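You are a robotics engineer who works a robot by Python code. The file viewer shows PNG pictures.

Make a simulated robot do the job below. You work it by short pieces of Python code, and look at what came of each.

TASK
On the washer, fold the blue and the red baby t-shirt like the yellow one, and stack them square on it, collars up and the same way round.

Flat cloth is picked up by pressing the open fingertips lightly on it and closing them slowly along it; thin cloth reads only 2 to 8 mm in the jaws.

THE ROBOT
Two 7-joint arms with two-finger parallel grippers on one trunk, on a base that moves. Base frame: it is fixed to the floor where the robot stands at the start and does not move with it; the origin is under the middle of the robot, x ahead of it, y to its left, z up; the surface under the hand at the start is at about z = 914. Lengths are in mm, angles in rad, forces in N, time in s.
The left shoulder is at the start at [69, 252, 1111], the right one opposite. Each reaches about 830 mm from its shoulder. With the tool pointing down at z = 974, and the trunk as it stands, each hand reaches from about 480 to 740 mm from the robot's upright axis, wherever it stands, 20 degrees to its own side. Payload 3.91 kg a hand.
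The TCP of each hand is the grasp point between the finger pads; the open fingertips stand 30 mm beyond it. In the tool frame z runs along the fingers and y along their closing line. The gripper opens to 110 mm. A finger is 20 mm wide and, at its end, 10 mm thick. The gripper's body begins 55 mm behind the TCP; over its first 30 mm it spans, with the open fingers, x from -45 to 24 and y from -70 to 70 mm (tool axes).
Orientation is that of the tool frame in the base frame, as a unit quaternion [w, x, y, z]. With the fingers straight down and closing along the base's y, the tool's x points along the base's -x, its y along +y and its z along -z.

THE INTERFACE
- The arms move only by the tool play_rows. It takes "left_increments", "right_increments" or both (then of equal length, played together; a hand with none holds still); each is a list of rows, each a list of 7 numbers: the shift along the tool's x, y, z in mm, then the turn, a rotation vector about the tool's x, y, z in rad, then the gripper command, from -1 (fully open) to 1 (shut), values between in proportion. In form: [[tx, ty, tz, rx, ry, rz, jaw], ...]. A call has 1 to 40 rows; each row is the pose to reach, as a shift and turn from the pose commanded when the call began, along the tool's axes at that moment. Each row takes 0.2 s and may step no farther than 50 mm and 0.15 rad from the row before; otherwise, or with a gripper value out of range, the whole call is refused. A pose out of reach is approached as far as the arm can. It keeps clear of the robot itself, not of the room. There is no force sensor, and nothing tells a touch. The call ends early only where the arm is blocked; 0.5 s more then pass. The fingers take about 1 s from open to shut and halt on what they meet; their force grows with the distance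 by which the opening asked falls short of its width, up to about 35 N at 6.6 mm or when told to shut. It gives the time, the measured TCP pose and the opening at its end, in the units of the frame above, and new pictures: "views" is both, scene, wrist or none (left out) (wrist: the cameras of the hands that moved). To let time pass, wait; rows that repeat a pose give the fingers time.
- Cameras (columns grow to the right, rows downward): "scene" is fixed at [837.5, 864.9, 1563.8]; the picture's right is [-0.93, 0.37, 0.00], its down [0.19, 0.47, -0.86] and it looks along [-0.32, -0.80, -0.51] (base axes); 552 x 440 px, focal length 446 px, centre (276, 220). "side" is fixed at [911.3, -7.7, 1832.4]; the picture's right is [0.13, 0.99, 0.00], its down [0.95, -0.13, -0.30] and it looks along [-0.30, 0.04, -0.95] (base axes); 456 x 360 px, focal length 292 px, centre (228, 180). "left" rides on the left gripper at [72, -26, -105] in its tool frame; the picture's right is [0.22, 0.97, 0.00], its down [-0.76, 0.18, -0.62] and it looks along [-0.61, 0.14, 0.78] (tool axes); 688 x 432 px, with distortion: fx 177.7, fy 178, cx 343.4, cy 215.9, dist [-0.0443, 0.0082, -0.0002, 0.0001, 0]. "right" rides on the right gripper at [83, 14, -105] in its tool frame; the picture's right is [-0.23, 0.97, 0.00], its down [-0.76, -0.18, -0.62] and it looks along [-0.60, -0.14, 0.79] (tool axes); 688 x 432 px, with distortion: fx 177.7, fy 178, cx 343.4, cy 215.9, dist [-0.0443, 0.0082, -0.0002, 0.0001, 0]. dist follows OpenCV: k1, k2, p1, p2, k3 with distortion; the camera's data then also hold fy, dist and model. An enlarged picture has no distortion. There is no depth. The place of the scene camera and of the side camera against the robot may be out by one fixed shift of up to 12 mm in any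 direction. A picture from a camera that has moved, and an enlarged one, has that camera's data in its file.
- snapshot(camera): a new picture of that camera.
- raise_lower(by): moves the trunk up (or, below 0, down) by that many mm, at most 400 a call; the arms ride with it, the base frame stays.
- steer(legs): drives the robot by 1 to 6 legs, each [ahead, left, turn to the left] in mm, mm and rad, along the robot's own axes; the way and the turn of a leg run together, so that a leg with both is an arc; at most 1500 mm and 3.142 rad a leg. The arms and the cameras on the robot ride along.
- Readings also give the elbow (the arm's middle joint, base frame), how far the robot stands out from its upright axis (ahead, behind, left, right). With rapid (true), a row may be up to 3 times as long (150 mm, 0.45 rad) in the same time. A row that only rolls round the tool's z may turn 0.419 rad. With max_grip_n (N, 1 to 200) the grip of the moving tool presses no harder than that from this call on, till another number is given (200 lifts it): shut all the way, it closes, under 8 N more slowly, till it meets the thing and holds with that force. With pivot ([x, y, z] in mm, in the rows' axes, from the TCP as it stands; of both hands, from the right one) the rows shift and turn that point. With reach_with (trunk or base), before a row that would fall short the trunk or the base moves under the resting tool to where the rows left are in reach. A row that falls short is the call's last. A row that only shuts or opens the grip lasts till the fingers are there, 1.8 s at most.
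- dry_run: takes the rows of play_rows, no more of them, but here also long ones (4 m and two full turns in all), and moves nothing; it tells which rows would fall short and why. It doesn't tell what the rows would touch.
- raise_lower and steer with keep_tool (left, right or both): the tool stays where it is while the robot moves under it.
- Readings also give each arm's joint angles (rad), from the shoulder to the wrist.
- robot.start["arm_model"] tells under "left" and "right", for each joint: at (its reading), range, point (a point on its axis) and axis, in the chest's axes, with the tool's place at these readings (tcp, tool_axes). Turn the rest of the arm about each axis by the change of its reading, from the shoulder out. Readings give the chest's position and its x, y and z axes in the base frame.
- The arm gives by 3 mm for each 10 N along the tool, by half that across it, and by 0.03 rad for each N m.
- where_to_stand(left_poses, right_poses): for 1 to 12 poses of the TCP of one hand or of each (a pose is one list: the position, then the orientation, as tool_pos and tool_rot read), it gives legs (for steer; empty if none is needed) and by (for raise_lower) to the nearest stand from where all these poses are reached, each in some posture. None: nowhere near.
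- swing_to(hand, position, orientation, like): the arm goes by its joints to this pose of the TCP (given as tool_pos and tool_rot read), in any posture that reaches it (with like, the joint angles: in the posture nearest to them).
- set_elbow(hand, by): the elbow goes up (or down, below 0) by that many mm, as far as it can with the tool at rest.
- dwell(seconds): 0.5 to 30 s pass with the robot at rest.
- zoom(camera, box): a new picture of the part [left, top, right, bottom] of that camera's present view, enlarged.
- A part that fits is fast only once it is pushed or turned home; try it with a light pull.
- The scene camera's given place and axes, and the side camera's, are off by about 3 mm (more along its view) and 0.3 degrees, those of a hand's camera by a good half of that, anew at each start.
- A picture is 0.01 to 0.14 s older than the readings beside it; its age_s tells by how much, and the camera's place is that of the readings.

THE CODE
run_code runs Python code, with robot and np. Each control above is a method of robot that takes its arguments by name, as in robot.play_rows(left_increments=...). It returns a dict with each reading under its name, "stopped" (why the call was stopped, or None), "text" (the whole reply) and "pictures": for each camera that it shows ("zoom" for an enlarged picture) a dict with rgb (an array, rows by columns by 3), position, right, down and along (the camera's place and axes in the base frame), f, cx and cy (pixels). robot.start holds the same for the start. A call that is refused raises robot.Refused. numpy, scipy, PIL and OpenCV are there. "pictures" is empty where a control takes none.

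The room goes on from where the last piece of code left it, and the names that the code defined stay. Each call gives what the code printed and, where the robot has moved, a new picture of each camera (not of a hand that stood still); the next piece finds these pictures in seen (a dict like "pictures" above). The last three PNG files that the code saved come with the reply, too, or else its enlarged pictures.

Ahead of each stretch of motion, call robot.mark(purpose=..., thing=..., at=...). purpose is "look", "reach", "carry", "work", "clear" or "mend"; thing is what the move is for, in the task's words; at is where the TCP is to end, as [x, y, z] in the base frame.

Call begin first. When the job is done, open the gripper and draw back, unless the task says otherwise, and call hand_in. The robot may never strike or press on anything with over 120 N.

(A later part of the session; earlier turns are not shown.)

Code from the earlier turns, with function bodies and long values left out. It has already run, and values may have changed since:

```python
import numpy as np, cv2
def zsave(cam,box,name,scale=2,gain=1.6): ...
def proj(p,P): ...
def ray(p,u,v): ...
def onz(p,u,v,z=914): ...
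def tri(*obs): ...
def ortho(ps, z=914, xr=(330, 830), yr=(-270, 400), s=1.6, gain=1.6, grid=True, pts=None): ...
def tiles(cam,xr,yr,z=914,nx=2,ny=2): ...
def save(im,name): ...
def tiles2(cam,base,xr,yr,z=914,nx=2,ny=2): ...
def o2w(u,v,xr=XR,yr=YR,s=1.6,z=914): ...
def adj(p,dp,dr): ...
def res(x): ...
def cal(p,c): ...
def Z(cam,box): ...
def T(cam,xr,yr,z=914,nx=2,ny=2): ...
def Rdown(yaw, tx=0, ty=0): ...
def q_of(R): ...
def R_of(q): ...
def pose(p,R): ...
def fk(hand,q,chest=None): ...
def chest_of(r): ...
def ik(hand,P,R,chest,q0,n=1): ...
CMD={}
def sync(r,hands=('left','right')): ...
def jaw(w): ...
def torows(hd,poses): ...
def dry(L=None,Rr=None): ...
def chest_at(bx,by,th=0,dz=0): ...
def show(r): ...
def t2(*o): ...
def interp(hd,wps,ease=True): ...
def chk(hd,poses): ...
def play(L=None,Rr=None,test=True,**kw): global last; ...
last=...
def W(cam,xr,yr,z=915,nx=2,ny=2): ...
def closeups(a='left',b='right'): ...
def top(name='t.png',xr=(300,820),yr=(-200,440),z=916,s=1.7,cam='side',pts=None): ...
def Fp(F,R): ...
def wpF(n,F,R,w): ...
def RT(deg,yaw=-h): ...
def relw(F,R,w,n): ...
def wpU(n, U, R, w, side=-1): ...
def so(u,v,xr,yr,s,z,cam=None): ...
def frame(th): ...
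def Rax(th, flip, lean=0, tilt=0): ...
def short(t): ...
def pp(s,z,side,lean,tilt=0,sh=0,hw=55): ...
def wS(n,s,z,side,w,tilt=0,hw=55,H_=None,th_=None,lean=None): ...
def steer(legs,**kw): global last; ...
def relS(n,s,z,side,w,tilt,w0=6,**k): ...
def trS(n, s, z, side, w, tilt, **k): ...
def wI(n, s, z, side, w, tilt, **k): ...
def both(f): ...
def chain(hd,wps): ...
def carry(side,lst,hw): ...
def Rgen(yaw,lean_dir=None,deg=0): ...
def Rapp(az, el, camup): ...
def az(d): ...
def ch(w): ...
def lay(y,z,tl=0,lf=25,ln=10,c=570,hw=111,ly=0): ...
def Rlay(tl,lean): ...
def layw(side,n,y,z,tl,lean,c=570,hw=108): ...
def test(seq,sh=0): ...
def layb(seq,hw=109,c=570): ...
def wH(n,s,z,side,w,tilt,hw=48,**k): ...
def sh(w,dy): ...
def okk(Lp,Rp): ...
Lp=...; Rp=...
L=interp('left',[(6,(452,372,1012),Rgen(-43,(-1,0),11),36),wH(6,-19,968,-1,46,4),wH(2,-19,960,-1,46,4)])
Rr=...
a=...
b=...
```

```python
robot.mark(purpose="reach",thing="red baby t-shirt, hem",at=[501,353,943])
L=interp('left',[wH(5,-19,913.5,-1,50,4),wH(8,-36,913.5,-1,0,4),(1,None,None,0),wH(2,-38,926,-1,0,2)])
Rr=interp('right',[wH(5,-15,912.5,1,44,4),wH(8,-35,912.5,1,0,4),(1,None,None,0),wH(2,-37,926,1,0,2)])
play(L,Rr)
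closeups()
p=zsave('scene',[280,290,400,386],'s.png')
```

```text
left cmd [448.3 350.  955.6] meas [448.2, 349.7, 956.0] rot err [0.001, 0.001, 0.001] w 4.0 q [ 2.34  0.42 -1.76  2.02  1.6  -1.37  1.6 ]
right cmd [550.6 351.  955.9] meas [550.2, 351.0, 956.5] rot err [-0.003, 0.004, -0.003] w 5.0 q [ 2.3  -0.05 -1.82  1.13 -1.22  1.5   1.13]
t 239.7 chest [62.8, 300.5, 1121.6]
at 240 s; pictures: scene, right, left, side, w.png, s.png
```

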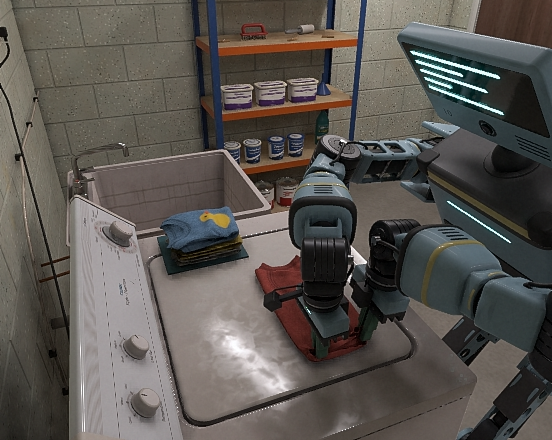

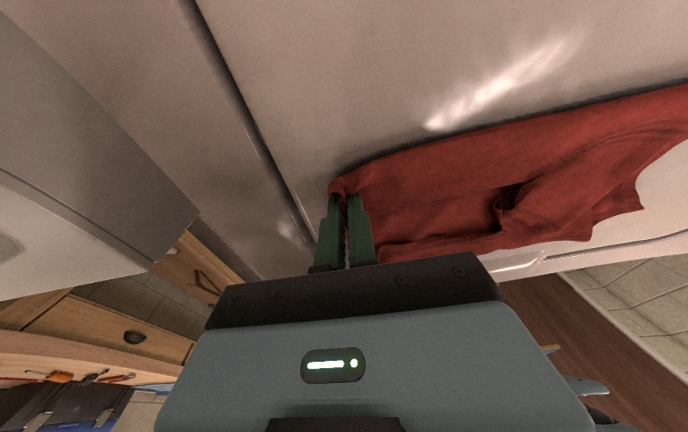

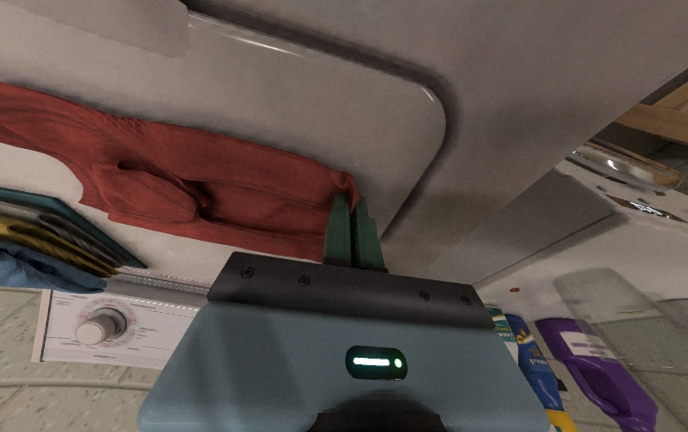

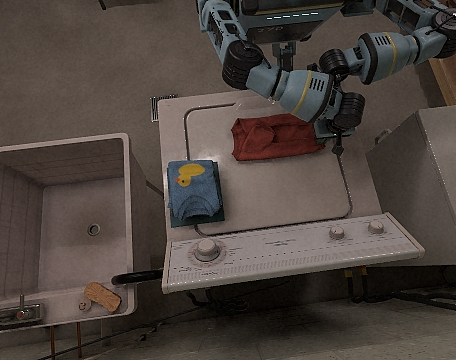

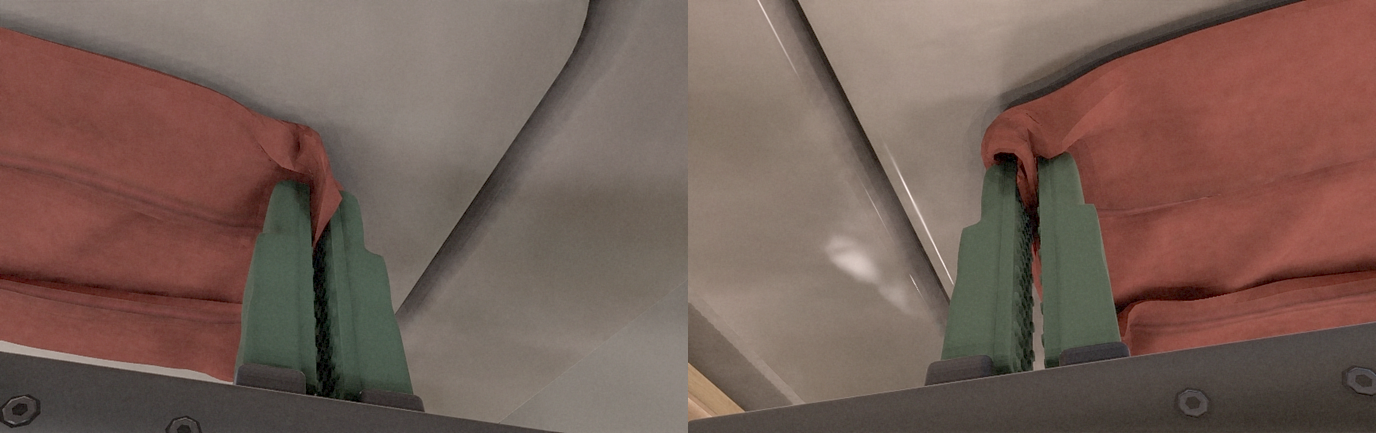

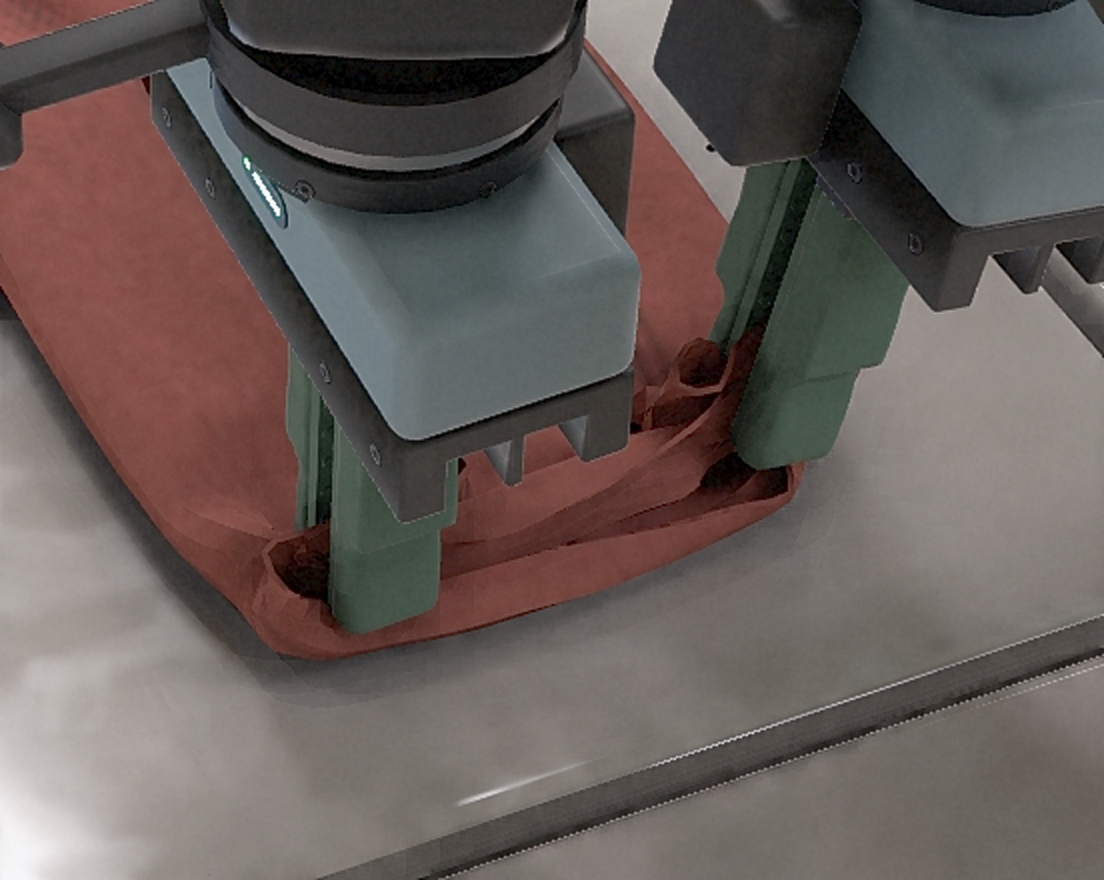

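```python
p=zsave('scene',[305,325,375,375],'s.png',gain=2.0)
pa=zsave('left',[310,160,400,230],'a.png',gain=2.0)
top('t.png',xr=(380,680),yr=(-10,420),z=928,s=2.2)
print(last['left_width'],last['right_width'],CMD['left'][0],CMD['right'][0])
```

```text
4.0 5.0 [448.31 350.03 955.61] [550.57 351.05 955.94]
at 241 s; pictures: s.png, a.png, t.png
```

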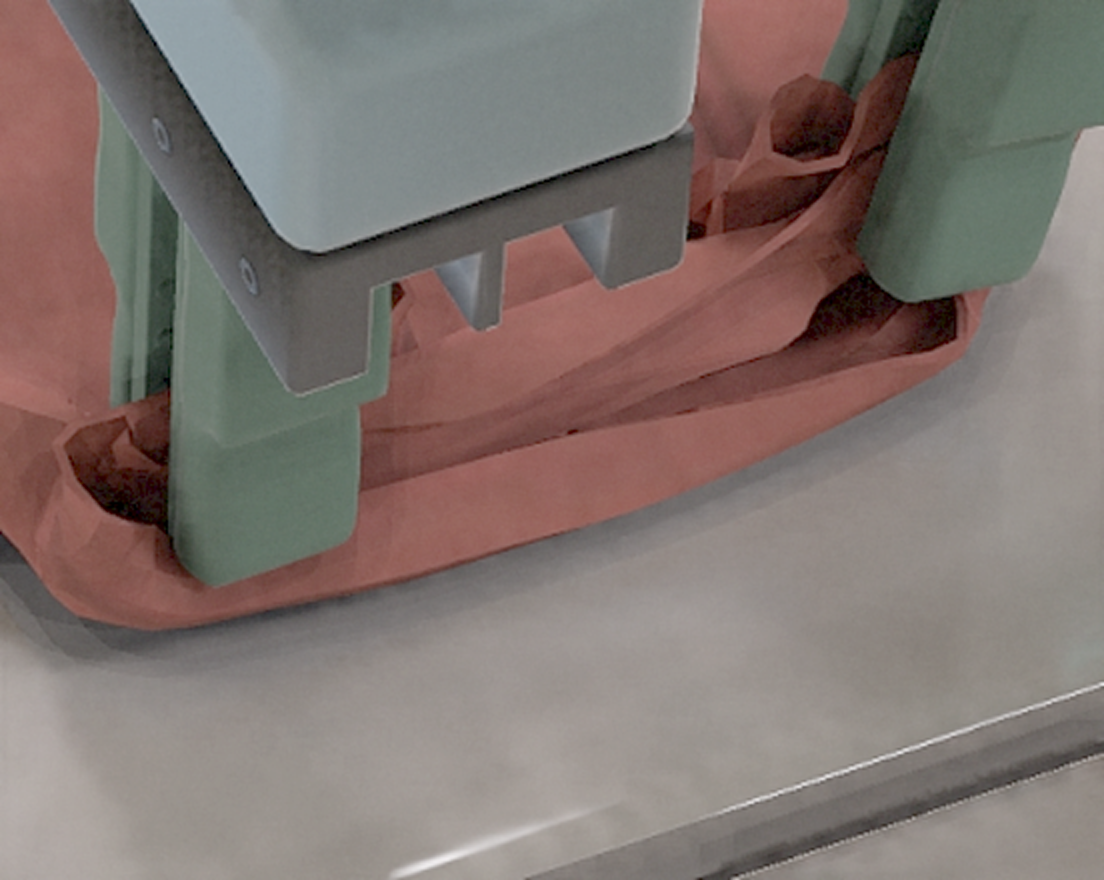

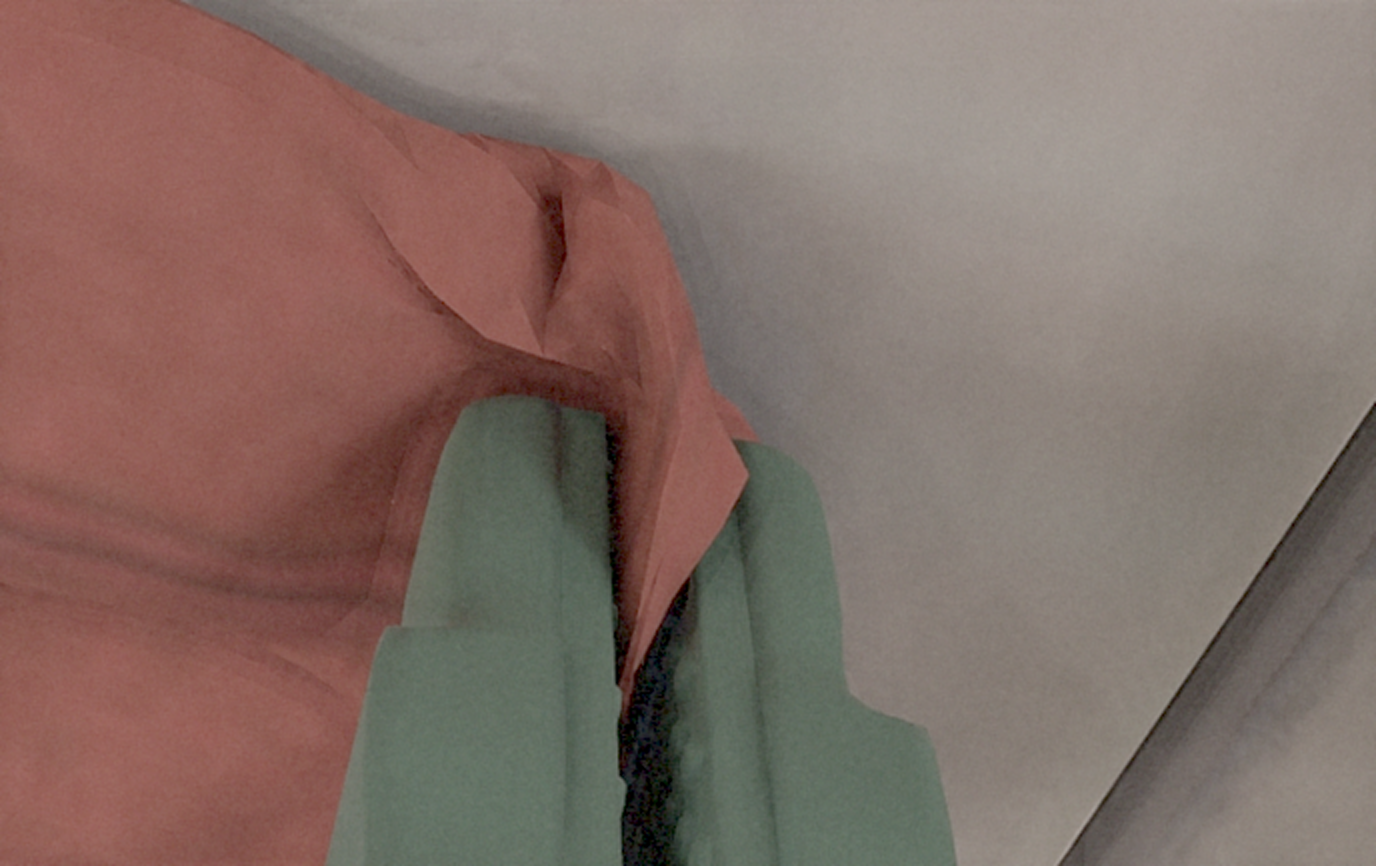

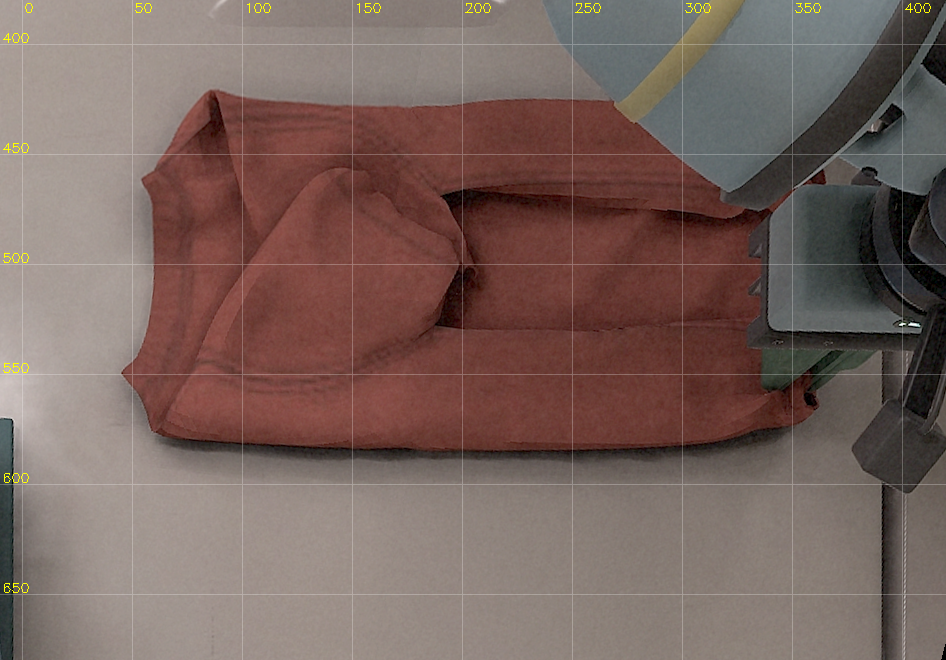

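```python
robot.mark(purpose="work",thing="red baby t-shirt, half fold",at=[503,100,975])
L=interp('left',[wH(3,-52,972,-1,0,-3),wH(4,-97,1022,-1,0,-9)])
Rr=interp('right',[wH(3,-52,972,1,0,-3),wH(4,-97,1022,1,0,-9)])
print(chk('left',L),chk('right',Rr))
play(L,Rr)
p=zsave('scene',[230,220,410,364],'a.png')
steer([[0,-145,0]])
top('t.png',xr=(380,680),yr=(-10,420),z=928,s=2.2)
p=zsave('scene',[230,220,410,364],'s.png')
```

```text
(np.float64(22.8), 0.029) (np.float64(22.8), 0.029)
left cmd [ 448.3  285.4 1051.3] meas [447.7, 284.9, 1051.0] rot err [-0.0, 0.002, 0.0] w 4.0 q [ 2.52  0.12 -1.67  1.71  1.84 -1.63  1.54]
right cmd [ 550.6  285.3 1051.6] meas [549.7, 285.3, 1051.6] rot err [-0.001, 0.002, -0.002] w 5.0 q [ 2.42  0.24 -1.7   1.34 -1.12  1.49  1.08]
t 242.4 chest [62.8, 300.4, 1121.8]
steer None [12.0, 155.2, -0.001] [62.1, 158.1, 1121.7] [447.2, 142.4, 1051.1] [549.9, 142.3, 1051.7] 4.0 5.0
at 245 s; pictures: scene, right, left, side, a.png, t.png, s.png
```

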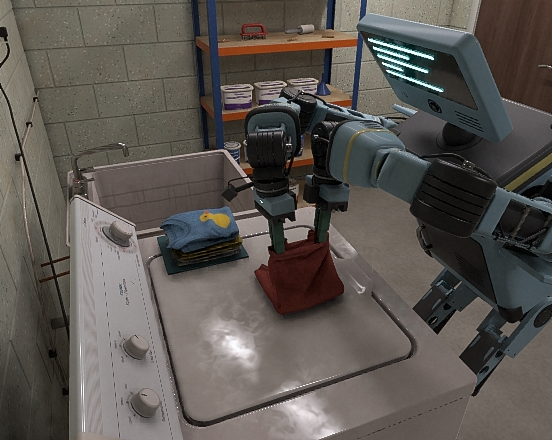

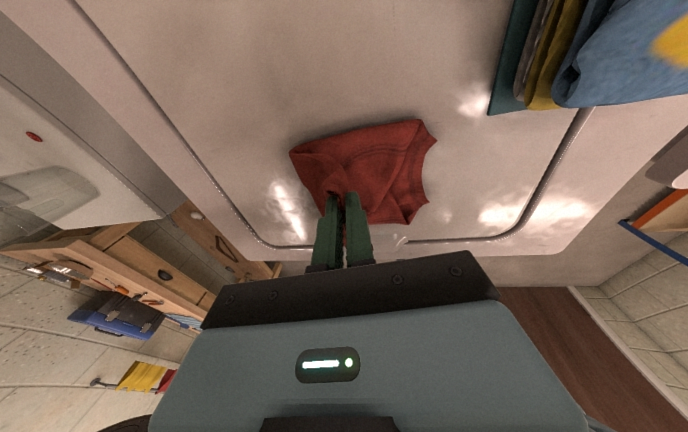

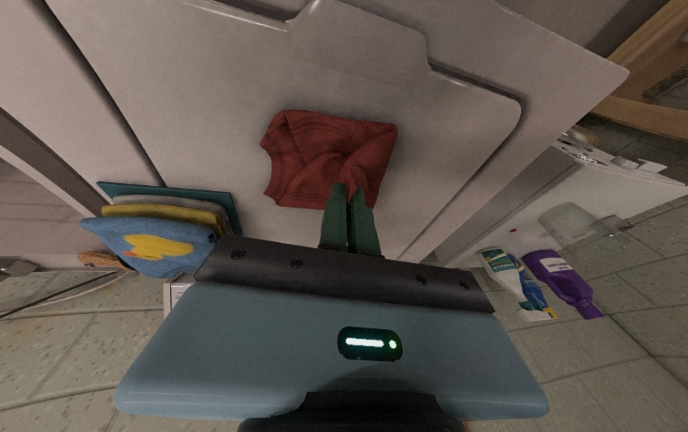

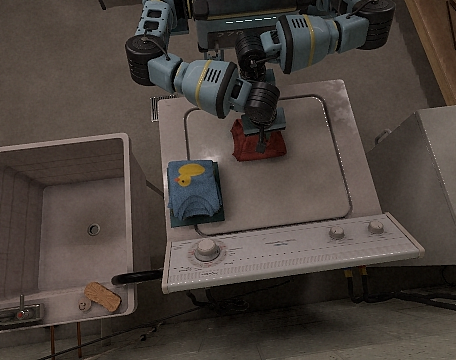

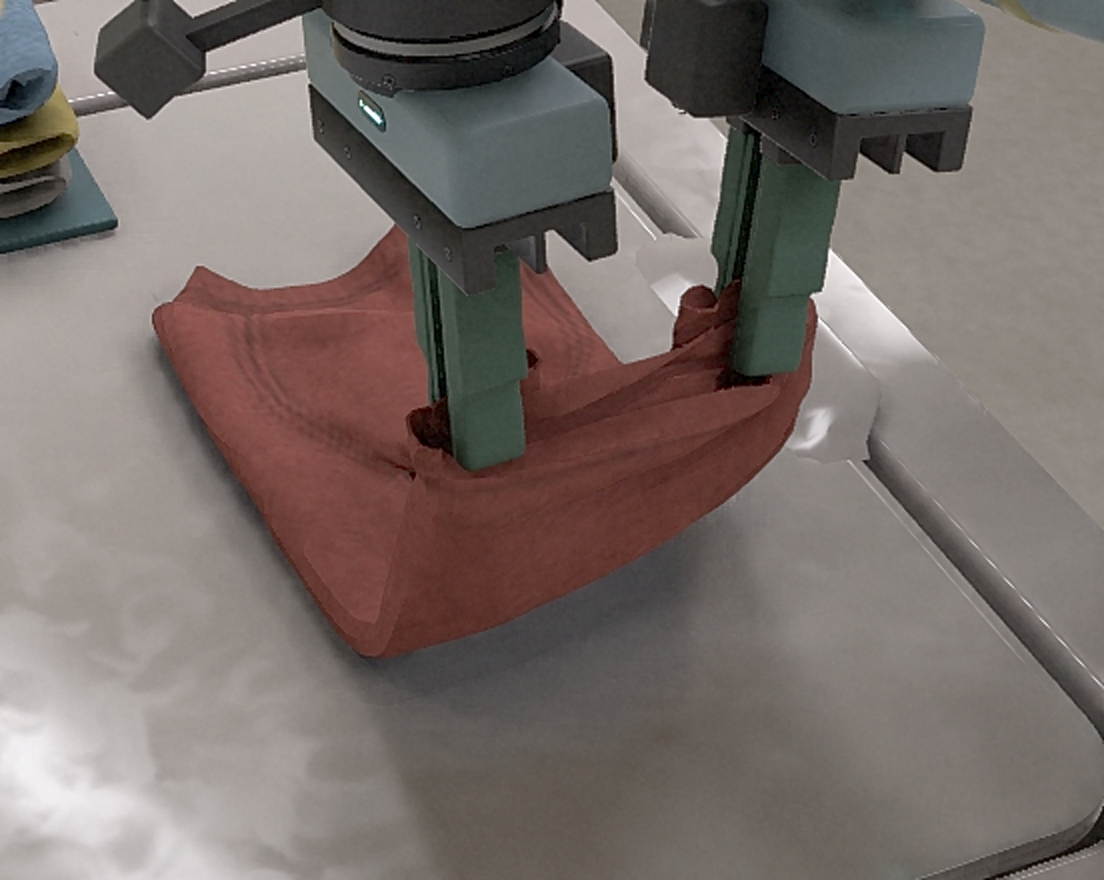

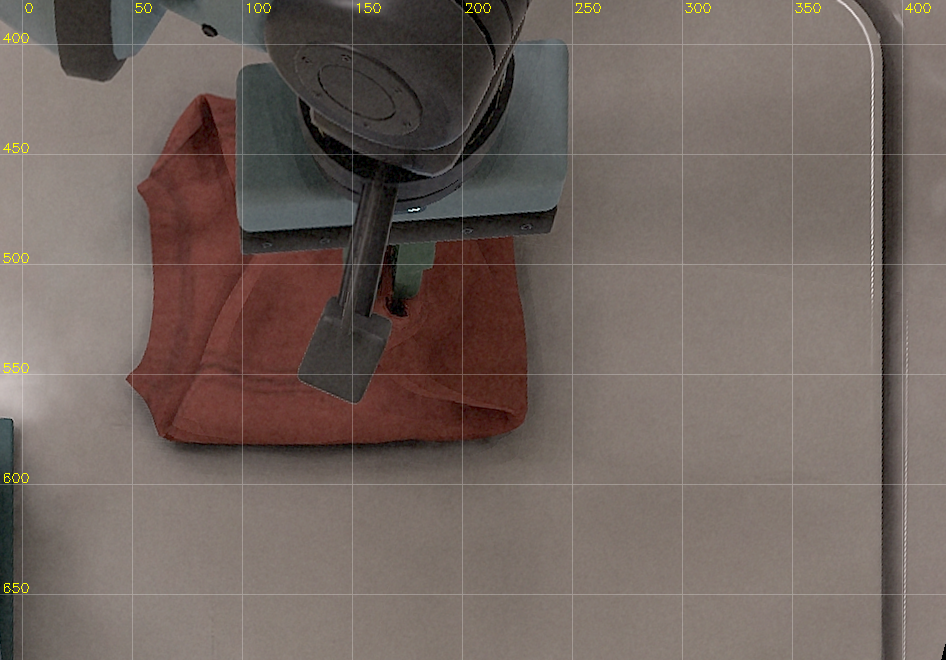

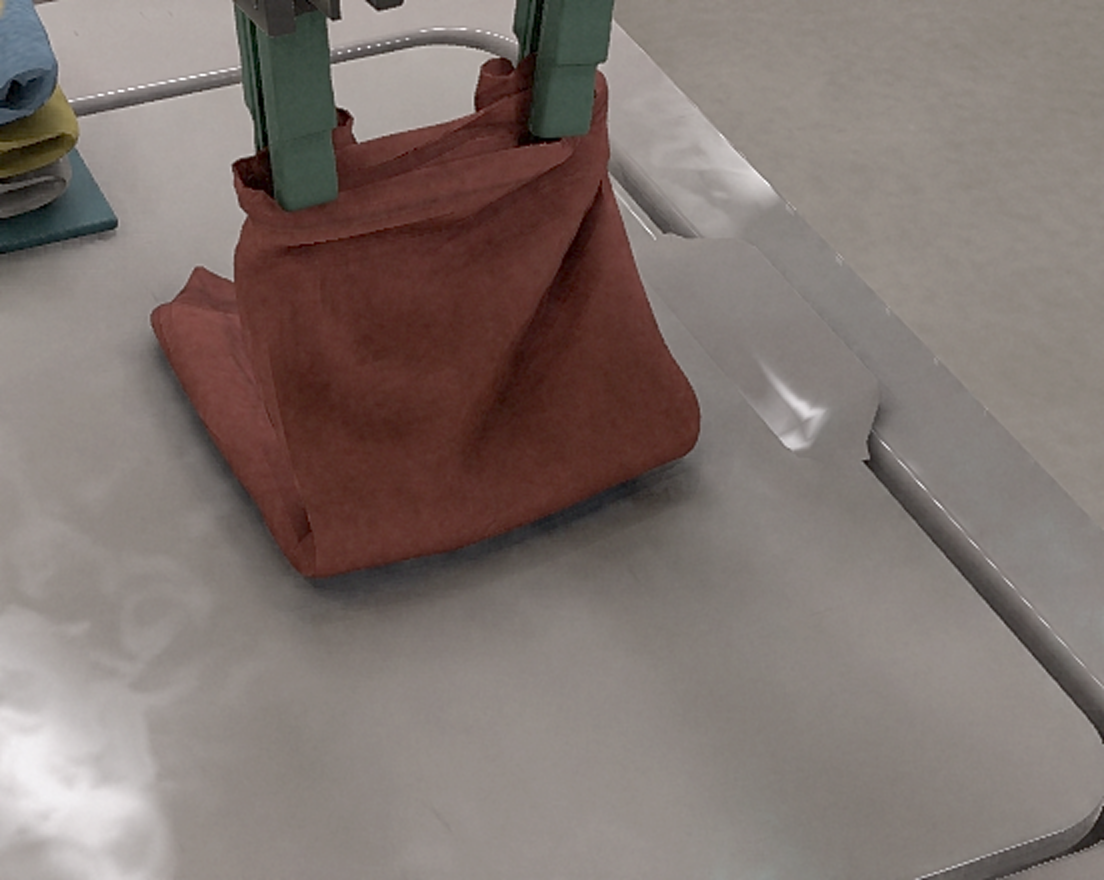

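```python
H=np.array([503.,387,0])
L=interp('left',[wH(3,-266,992,-1,0,-18),wH(2,-279,964,-1,0,-24),wH(2,-283,946,-1,0,-27)])
Rr=interp('right',[wH(3,-266,992,1,0,-18),wH(2,-279,964,1,0,-24),wH(2,-283,946,1,0,-27)])
play(L,Rr)
top('t.png',xr=(380,680),yr=(-10,300),z=928,s=3)
p=zsave('scene',[235,225,375,337],'s.png')
closeups()
```

```text
left cmd [450.3  90.5 972.4] meas [450.8, 89.8, 972.7] rot err [-0.004, 0.003, 0.001] w 4.0 q [ 2.29 -0.21 -1.71  1.4   1.66 -1.89  1.52]
right cmd [552.6  90.4 972.7] meas [553.1, 89.1, 973.6] rot err [-0.003, 0.002, -0.004] w 5.0 q [ 2.2   0.55 -1.66  1.57 -1.16  1.18  0.95]
t 247.1 chest [62.4, 157.4, 1122.2]
at 247 s; pictures: scene, right, left, side, t.png, s.png, w.png
```

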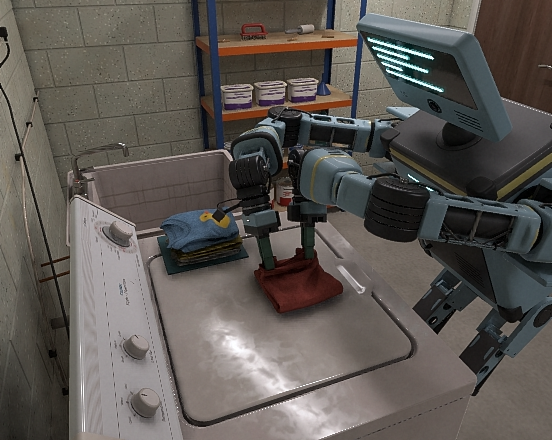

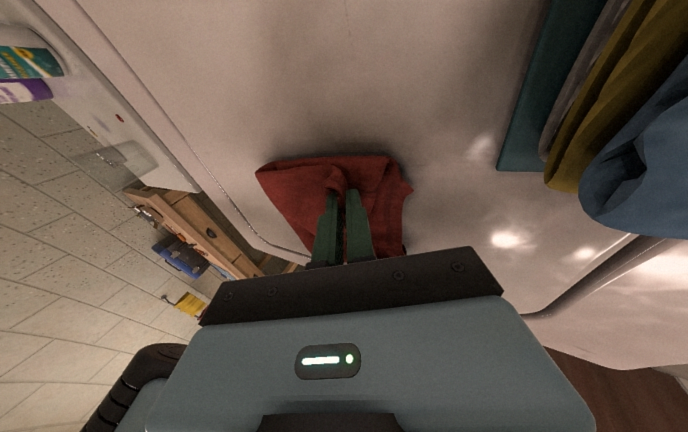

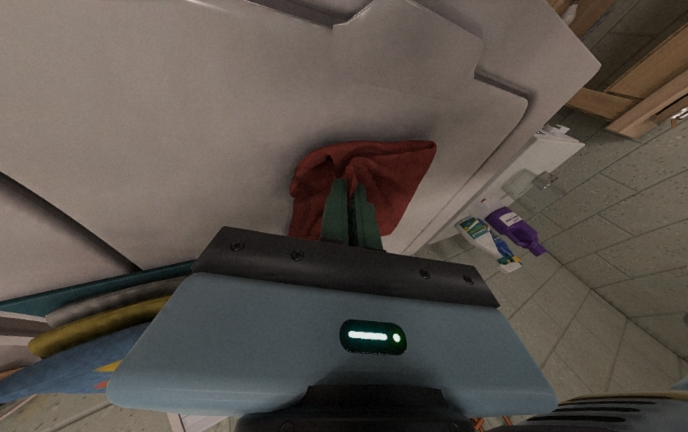

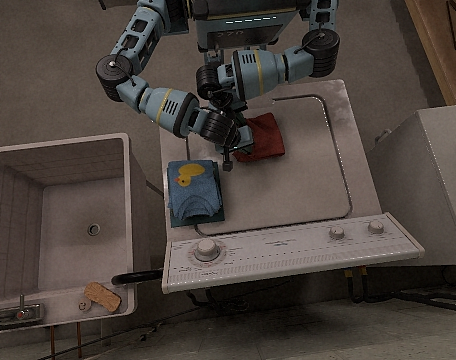

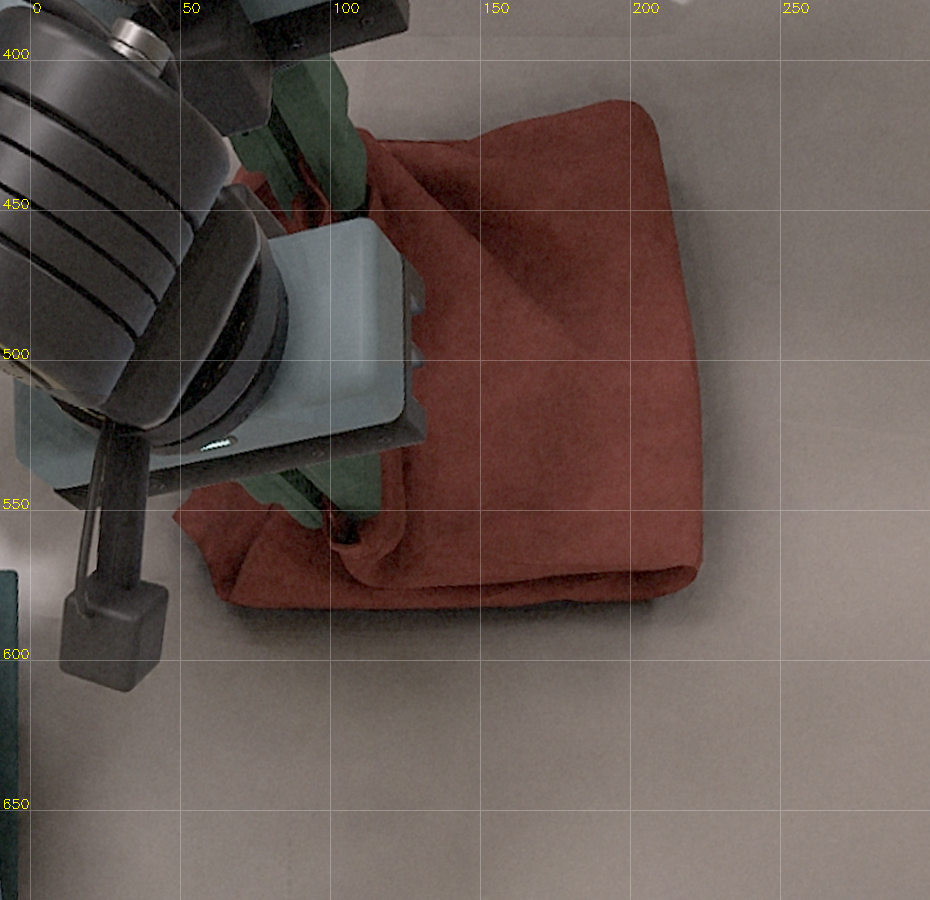

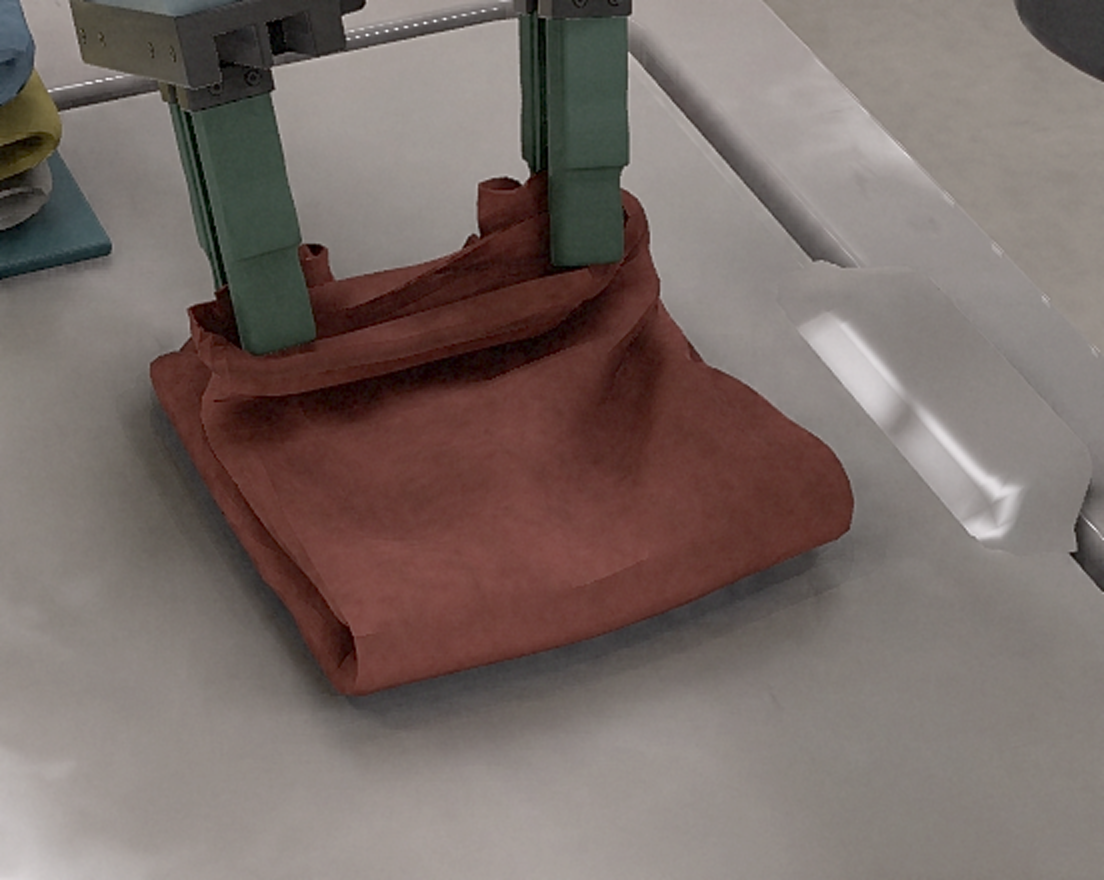

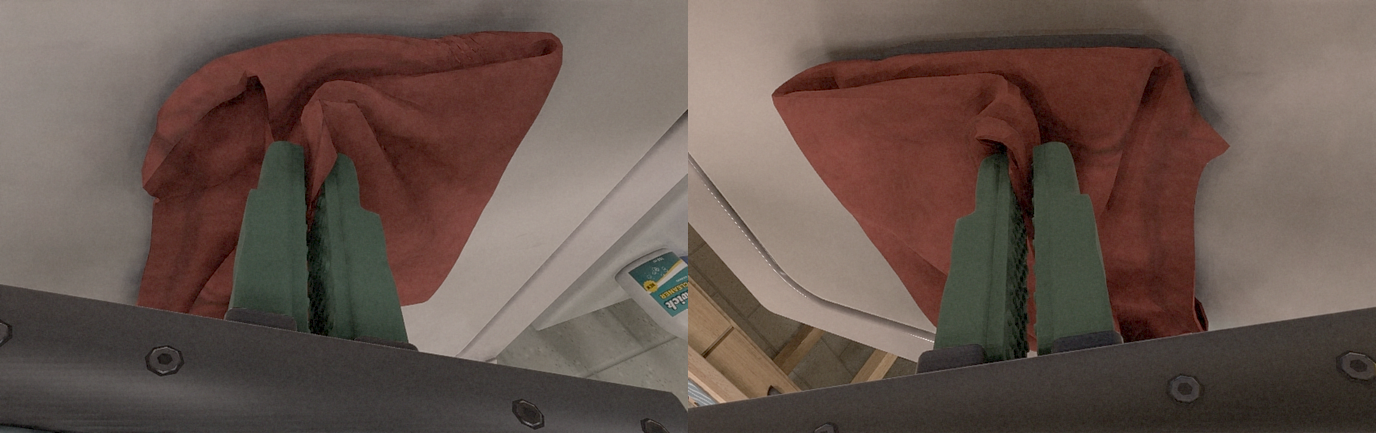

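```python
L=interp('left',[wH(2,-274,950,-1,0,-27),wH(2,-261,944,-1,0,-28)])
Rr=interp('right',[wH(4,-280,943,1,0,-28)])
play(L,Rr)
top('t.png',xr=(380,680),yr=(-10,300),z=932,s=3)
p=zsave('scene',[235,225,375,337],'s.png')
```

```text
left cmd [450.3 112.1 970.2] meas [451.1, 111.7, 970.9] rot err [-0.0, 0.002, 0.0] w 4.0 q [ 2.39 -0.17 -1.82  1.47  1.76 -1.8   1.52]
right cmd [552.6  92.9 969.5] meas [552.4, 91.8, 969.6] rot err [-0.004, -0.002, -0.003] w 5.0 q [ 2.19  0.55 -1.66  1.58 -1.16  1.16  0.95]
t 248.4 chest [62.2, 157.5, 1121.3]
at 248 s; pictures: scene, right, left, side, t.png, s.png
```

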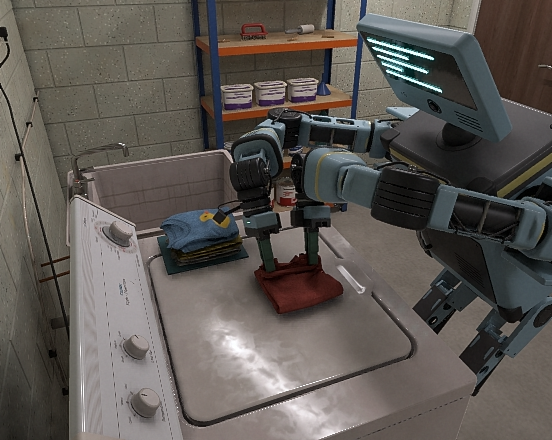

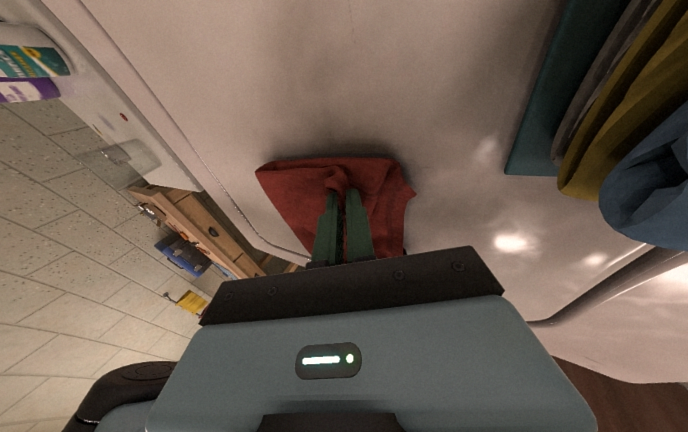

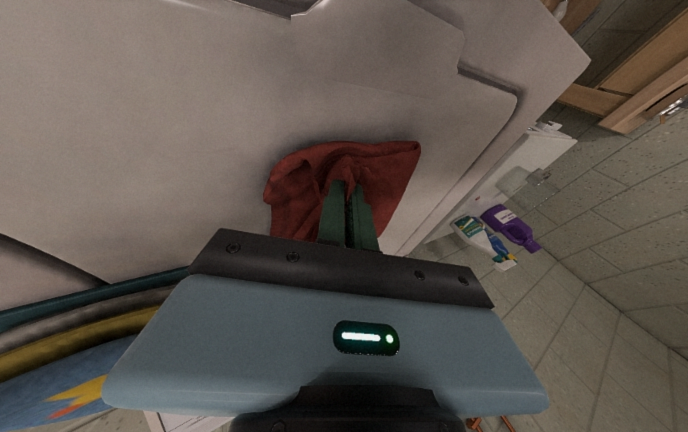

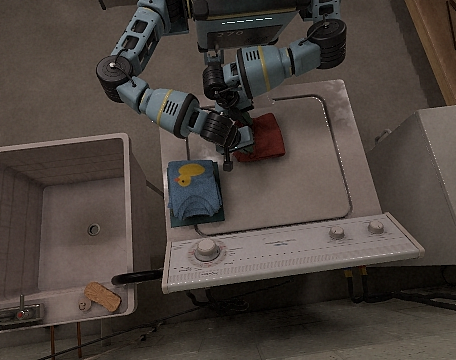

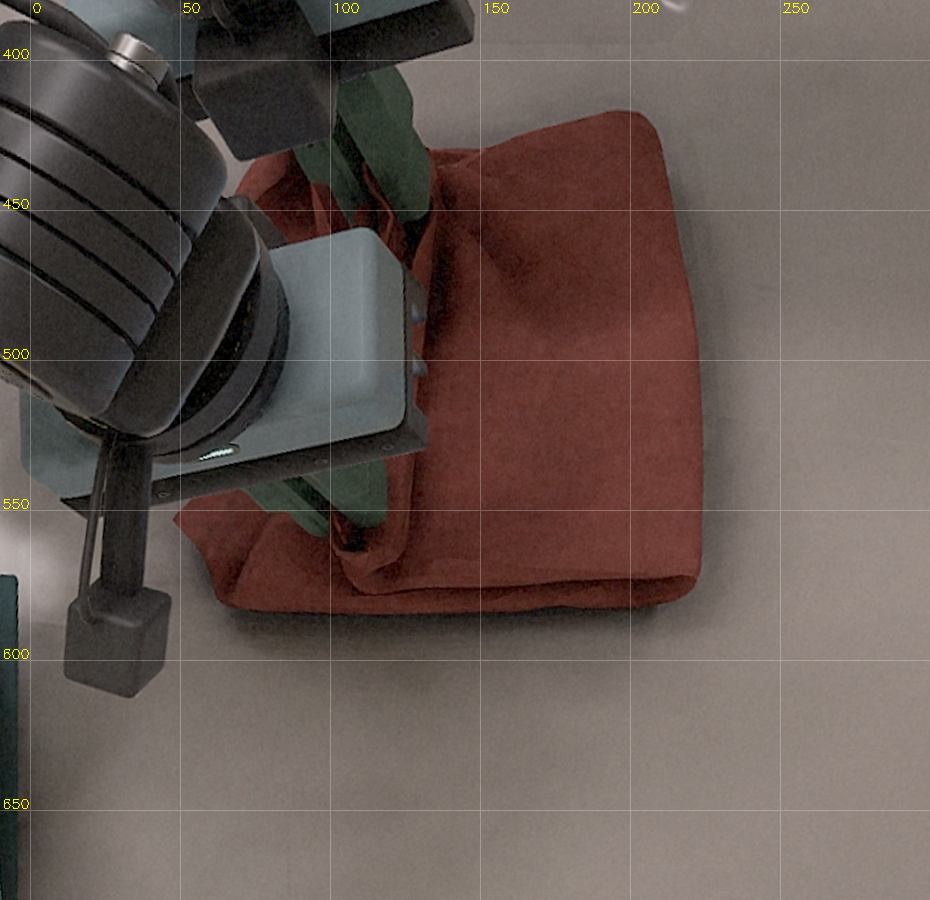

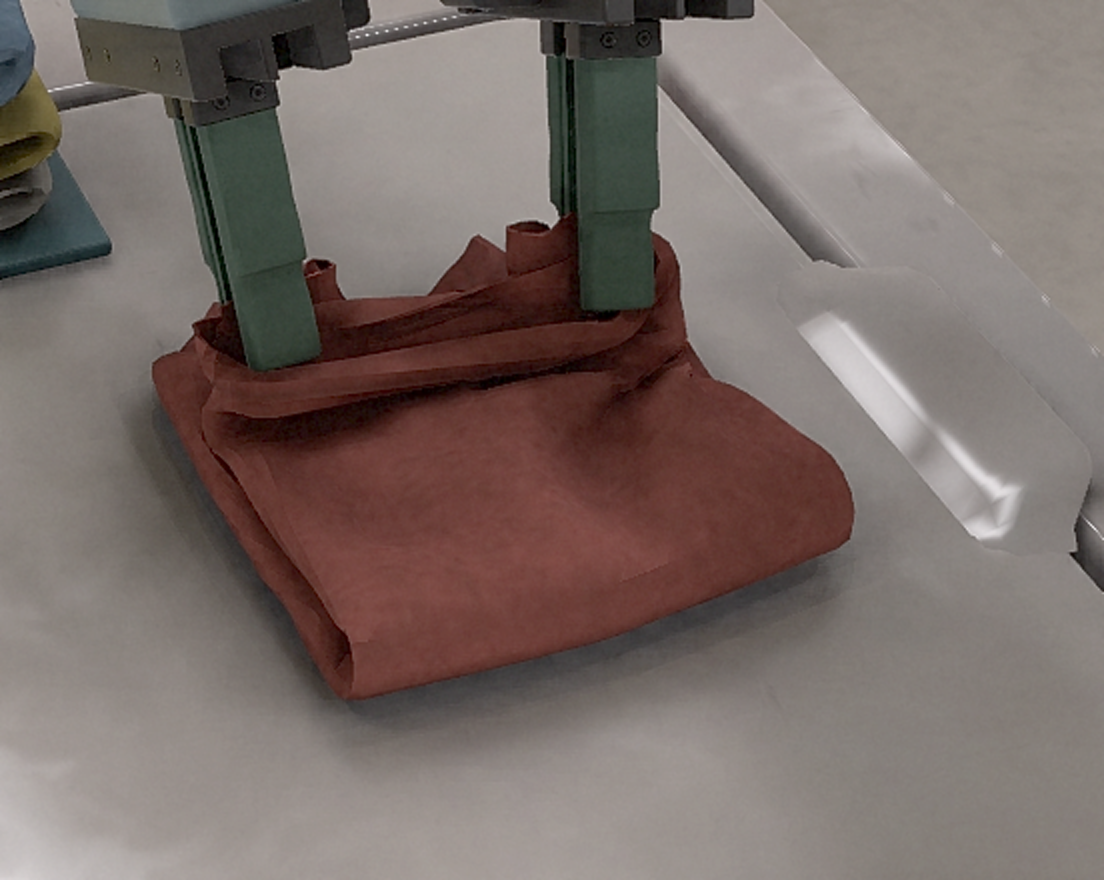

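```python
def ln(side): return -9 if side<0 else 3
def relH(n,s,z,side,w,tilt): return relS(n,s,z,side,w,tilt,hw=48,lean=ln(side))
def trH(n,s,z,side,w,tilt): return trS(n,s,z,side,w,tilt,hw=48,lean=ln(side))
Y=lambda y:y-387
robot.mark(purpose="clear",thing="red baby t-shirt, half fold",at=[503,60,1005])
L=interp('left',[wH(2,Y(112),944,-1,0,-28),relH(3,Y(111),946,-1,40,-28),trH(2,Y(143),950,-1,40,-12),trH(3,Y(106),946,-1,34,-8),trH(3,Y(70),941,-1,30,-3),trH(2,Y(66),975,-1,30,0)])
Rr=interp('right',[wH(2,Y(105),943,1,0,-28),relH(3,Y(105),946,1,40,-28),trH(2,Y(137),950,1,40,-12),trH(3,Y(102),946,1,34,-8),trH(3,Y(68),941,1,30,-3),trH(2,Y(66),975,1,30,0)])
print(chk('left',L),chk('right',Rr))
play(L,Rr)
top('t.png',xr=(380,680),yr=(-10,300),z=932,s=3)
p=zsave('scene',[235,225,375,337],'s.png')
```

```text
(np.float64(17.5), 0.14) (np.float64(17.4), 0.14)
left cmd [ 450.3   51.  1004.6] meas [450.8, 50.9, 1004.3] rot err [-0.002, 0.003, 0.002] w 30.4 q [ 2.39 -0.06 -1.66  1.54  1.74 -1.47  1.6 ]
right cmd [ 552.6   51.  1005. ] meas [552.4, 50.2, 1004.4] rot err [-0.004, 0.002, -0.004] w 29.4 q [ 2.4   0.4  -1.81  1.49 -1.22  1.52  1.03]
t 252.2 chest [62.2, 157.5, 1122.6]
at 252 s; pictures: scene, right, left, side, t.png, s.png
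```

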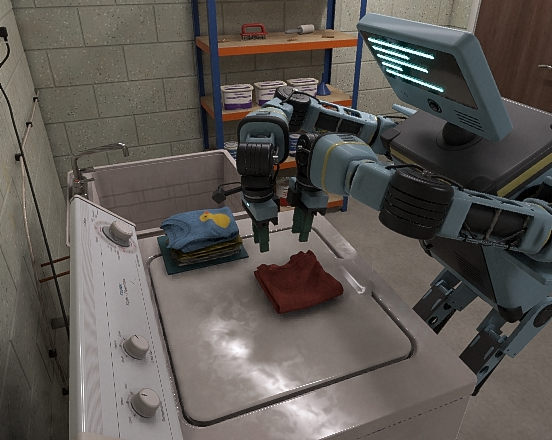

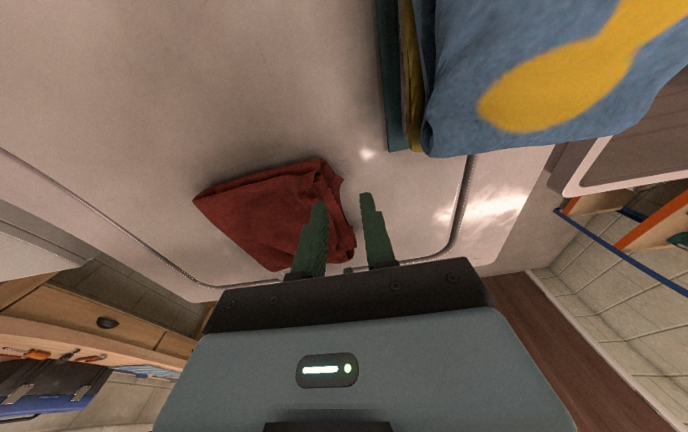

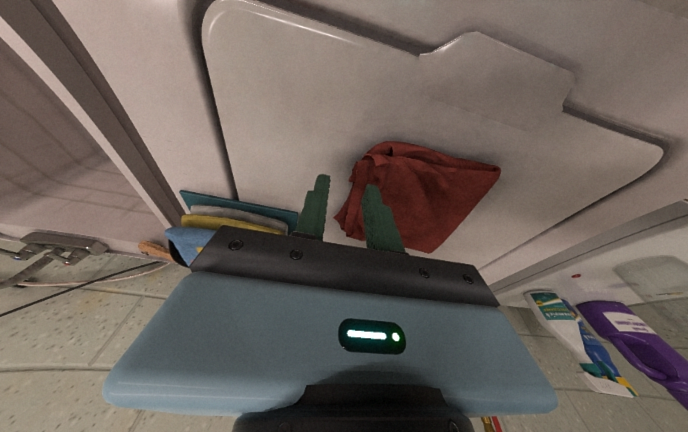

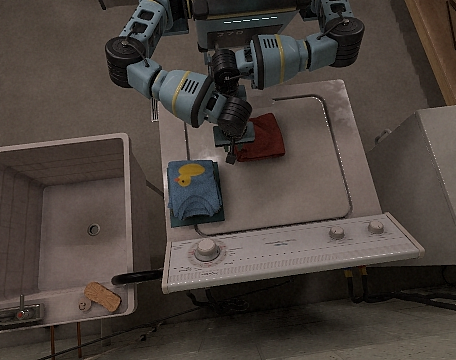

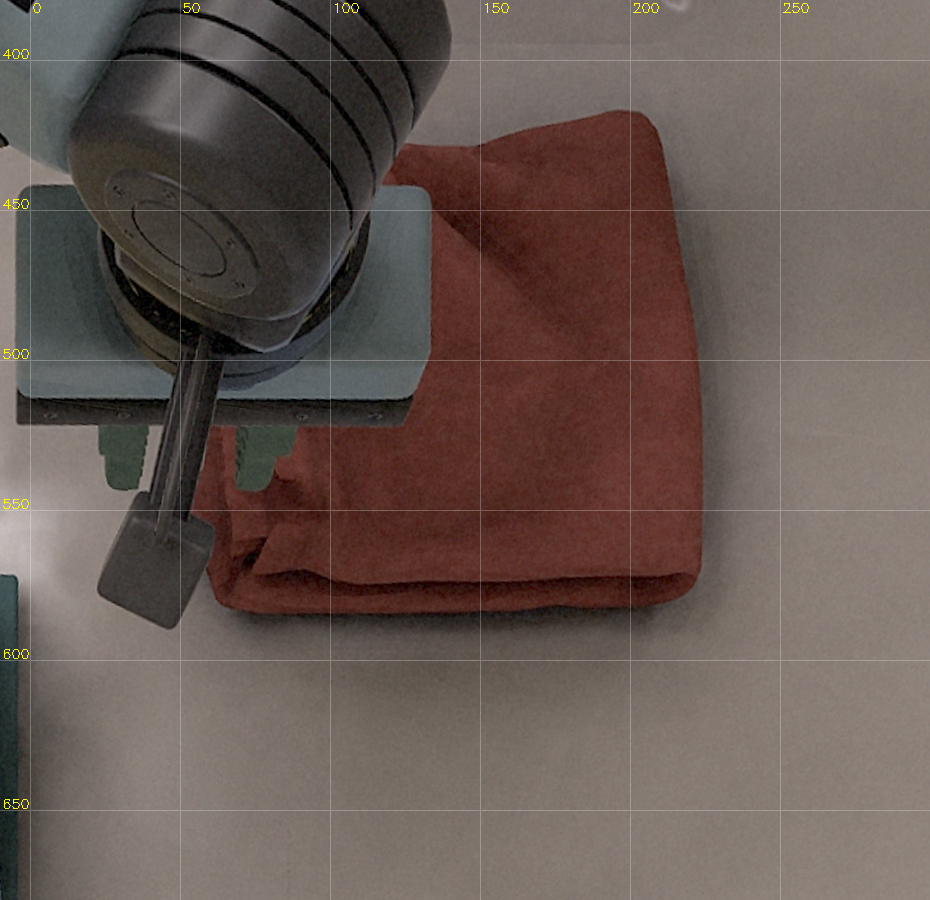

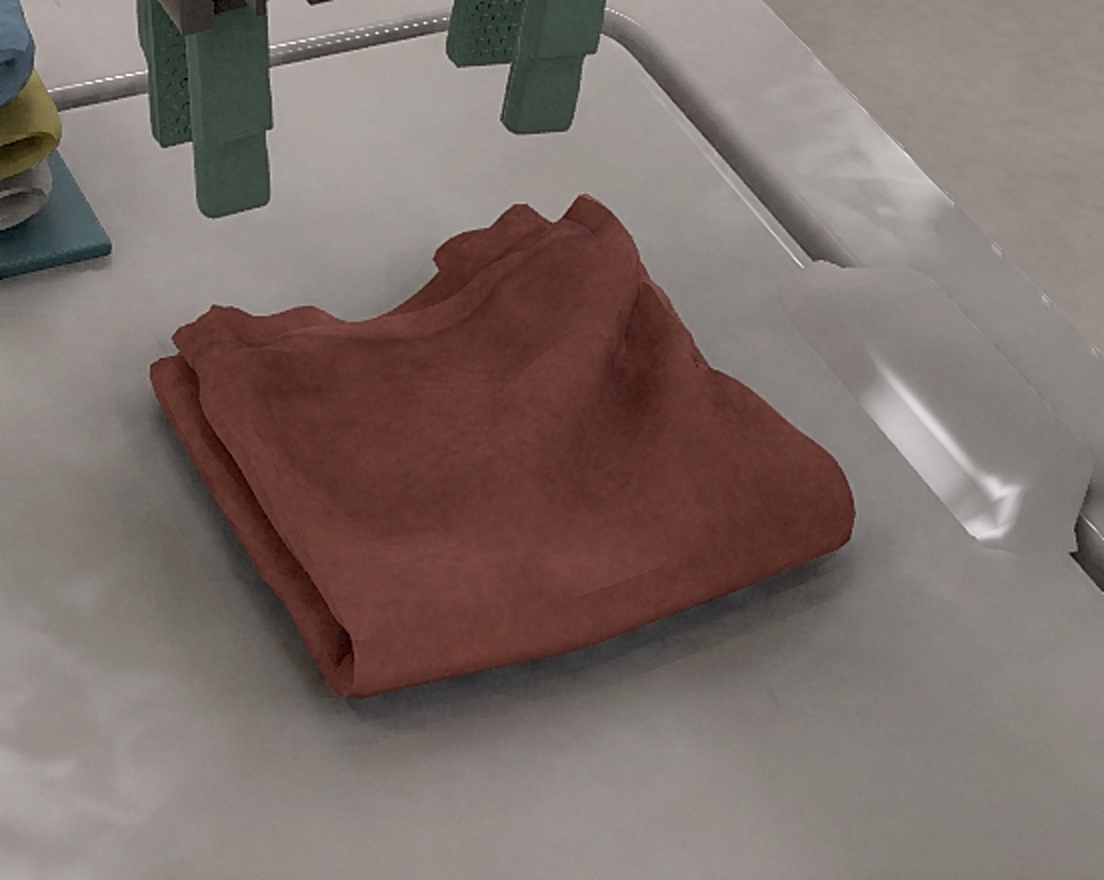

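```python
pa=zsave('left',[320,125,510,265],'a.png',gain=2.0)
pb=zsave('right',[185,145,370,285],'b.png',gain=2.0)
pc=cal(zsave('scene',[150,195,260,283],'c.png',gain=1.8),'scene')
```

```text
at 252 s; pictures: a.png, b.png, c.png
```

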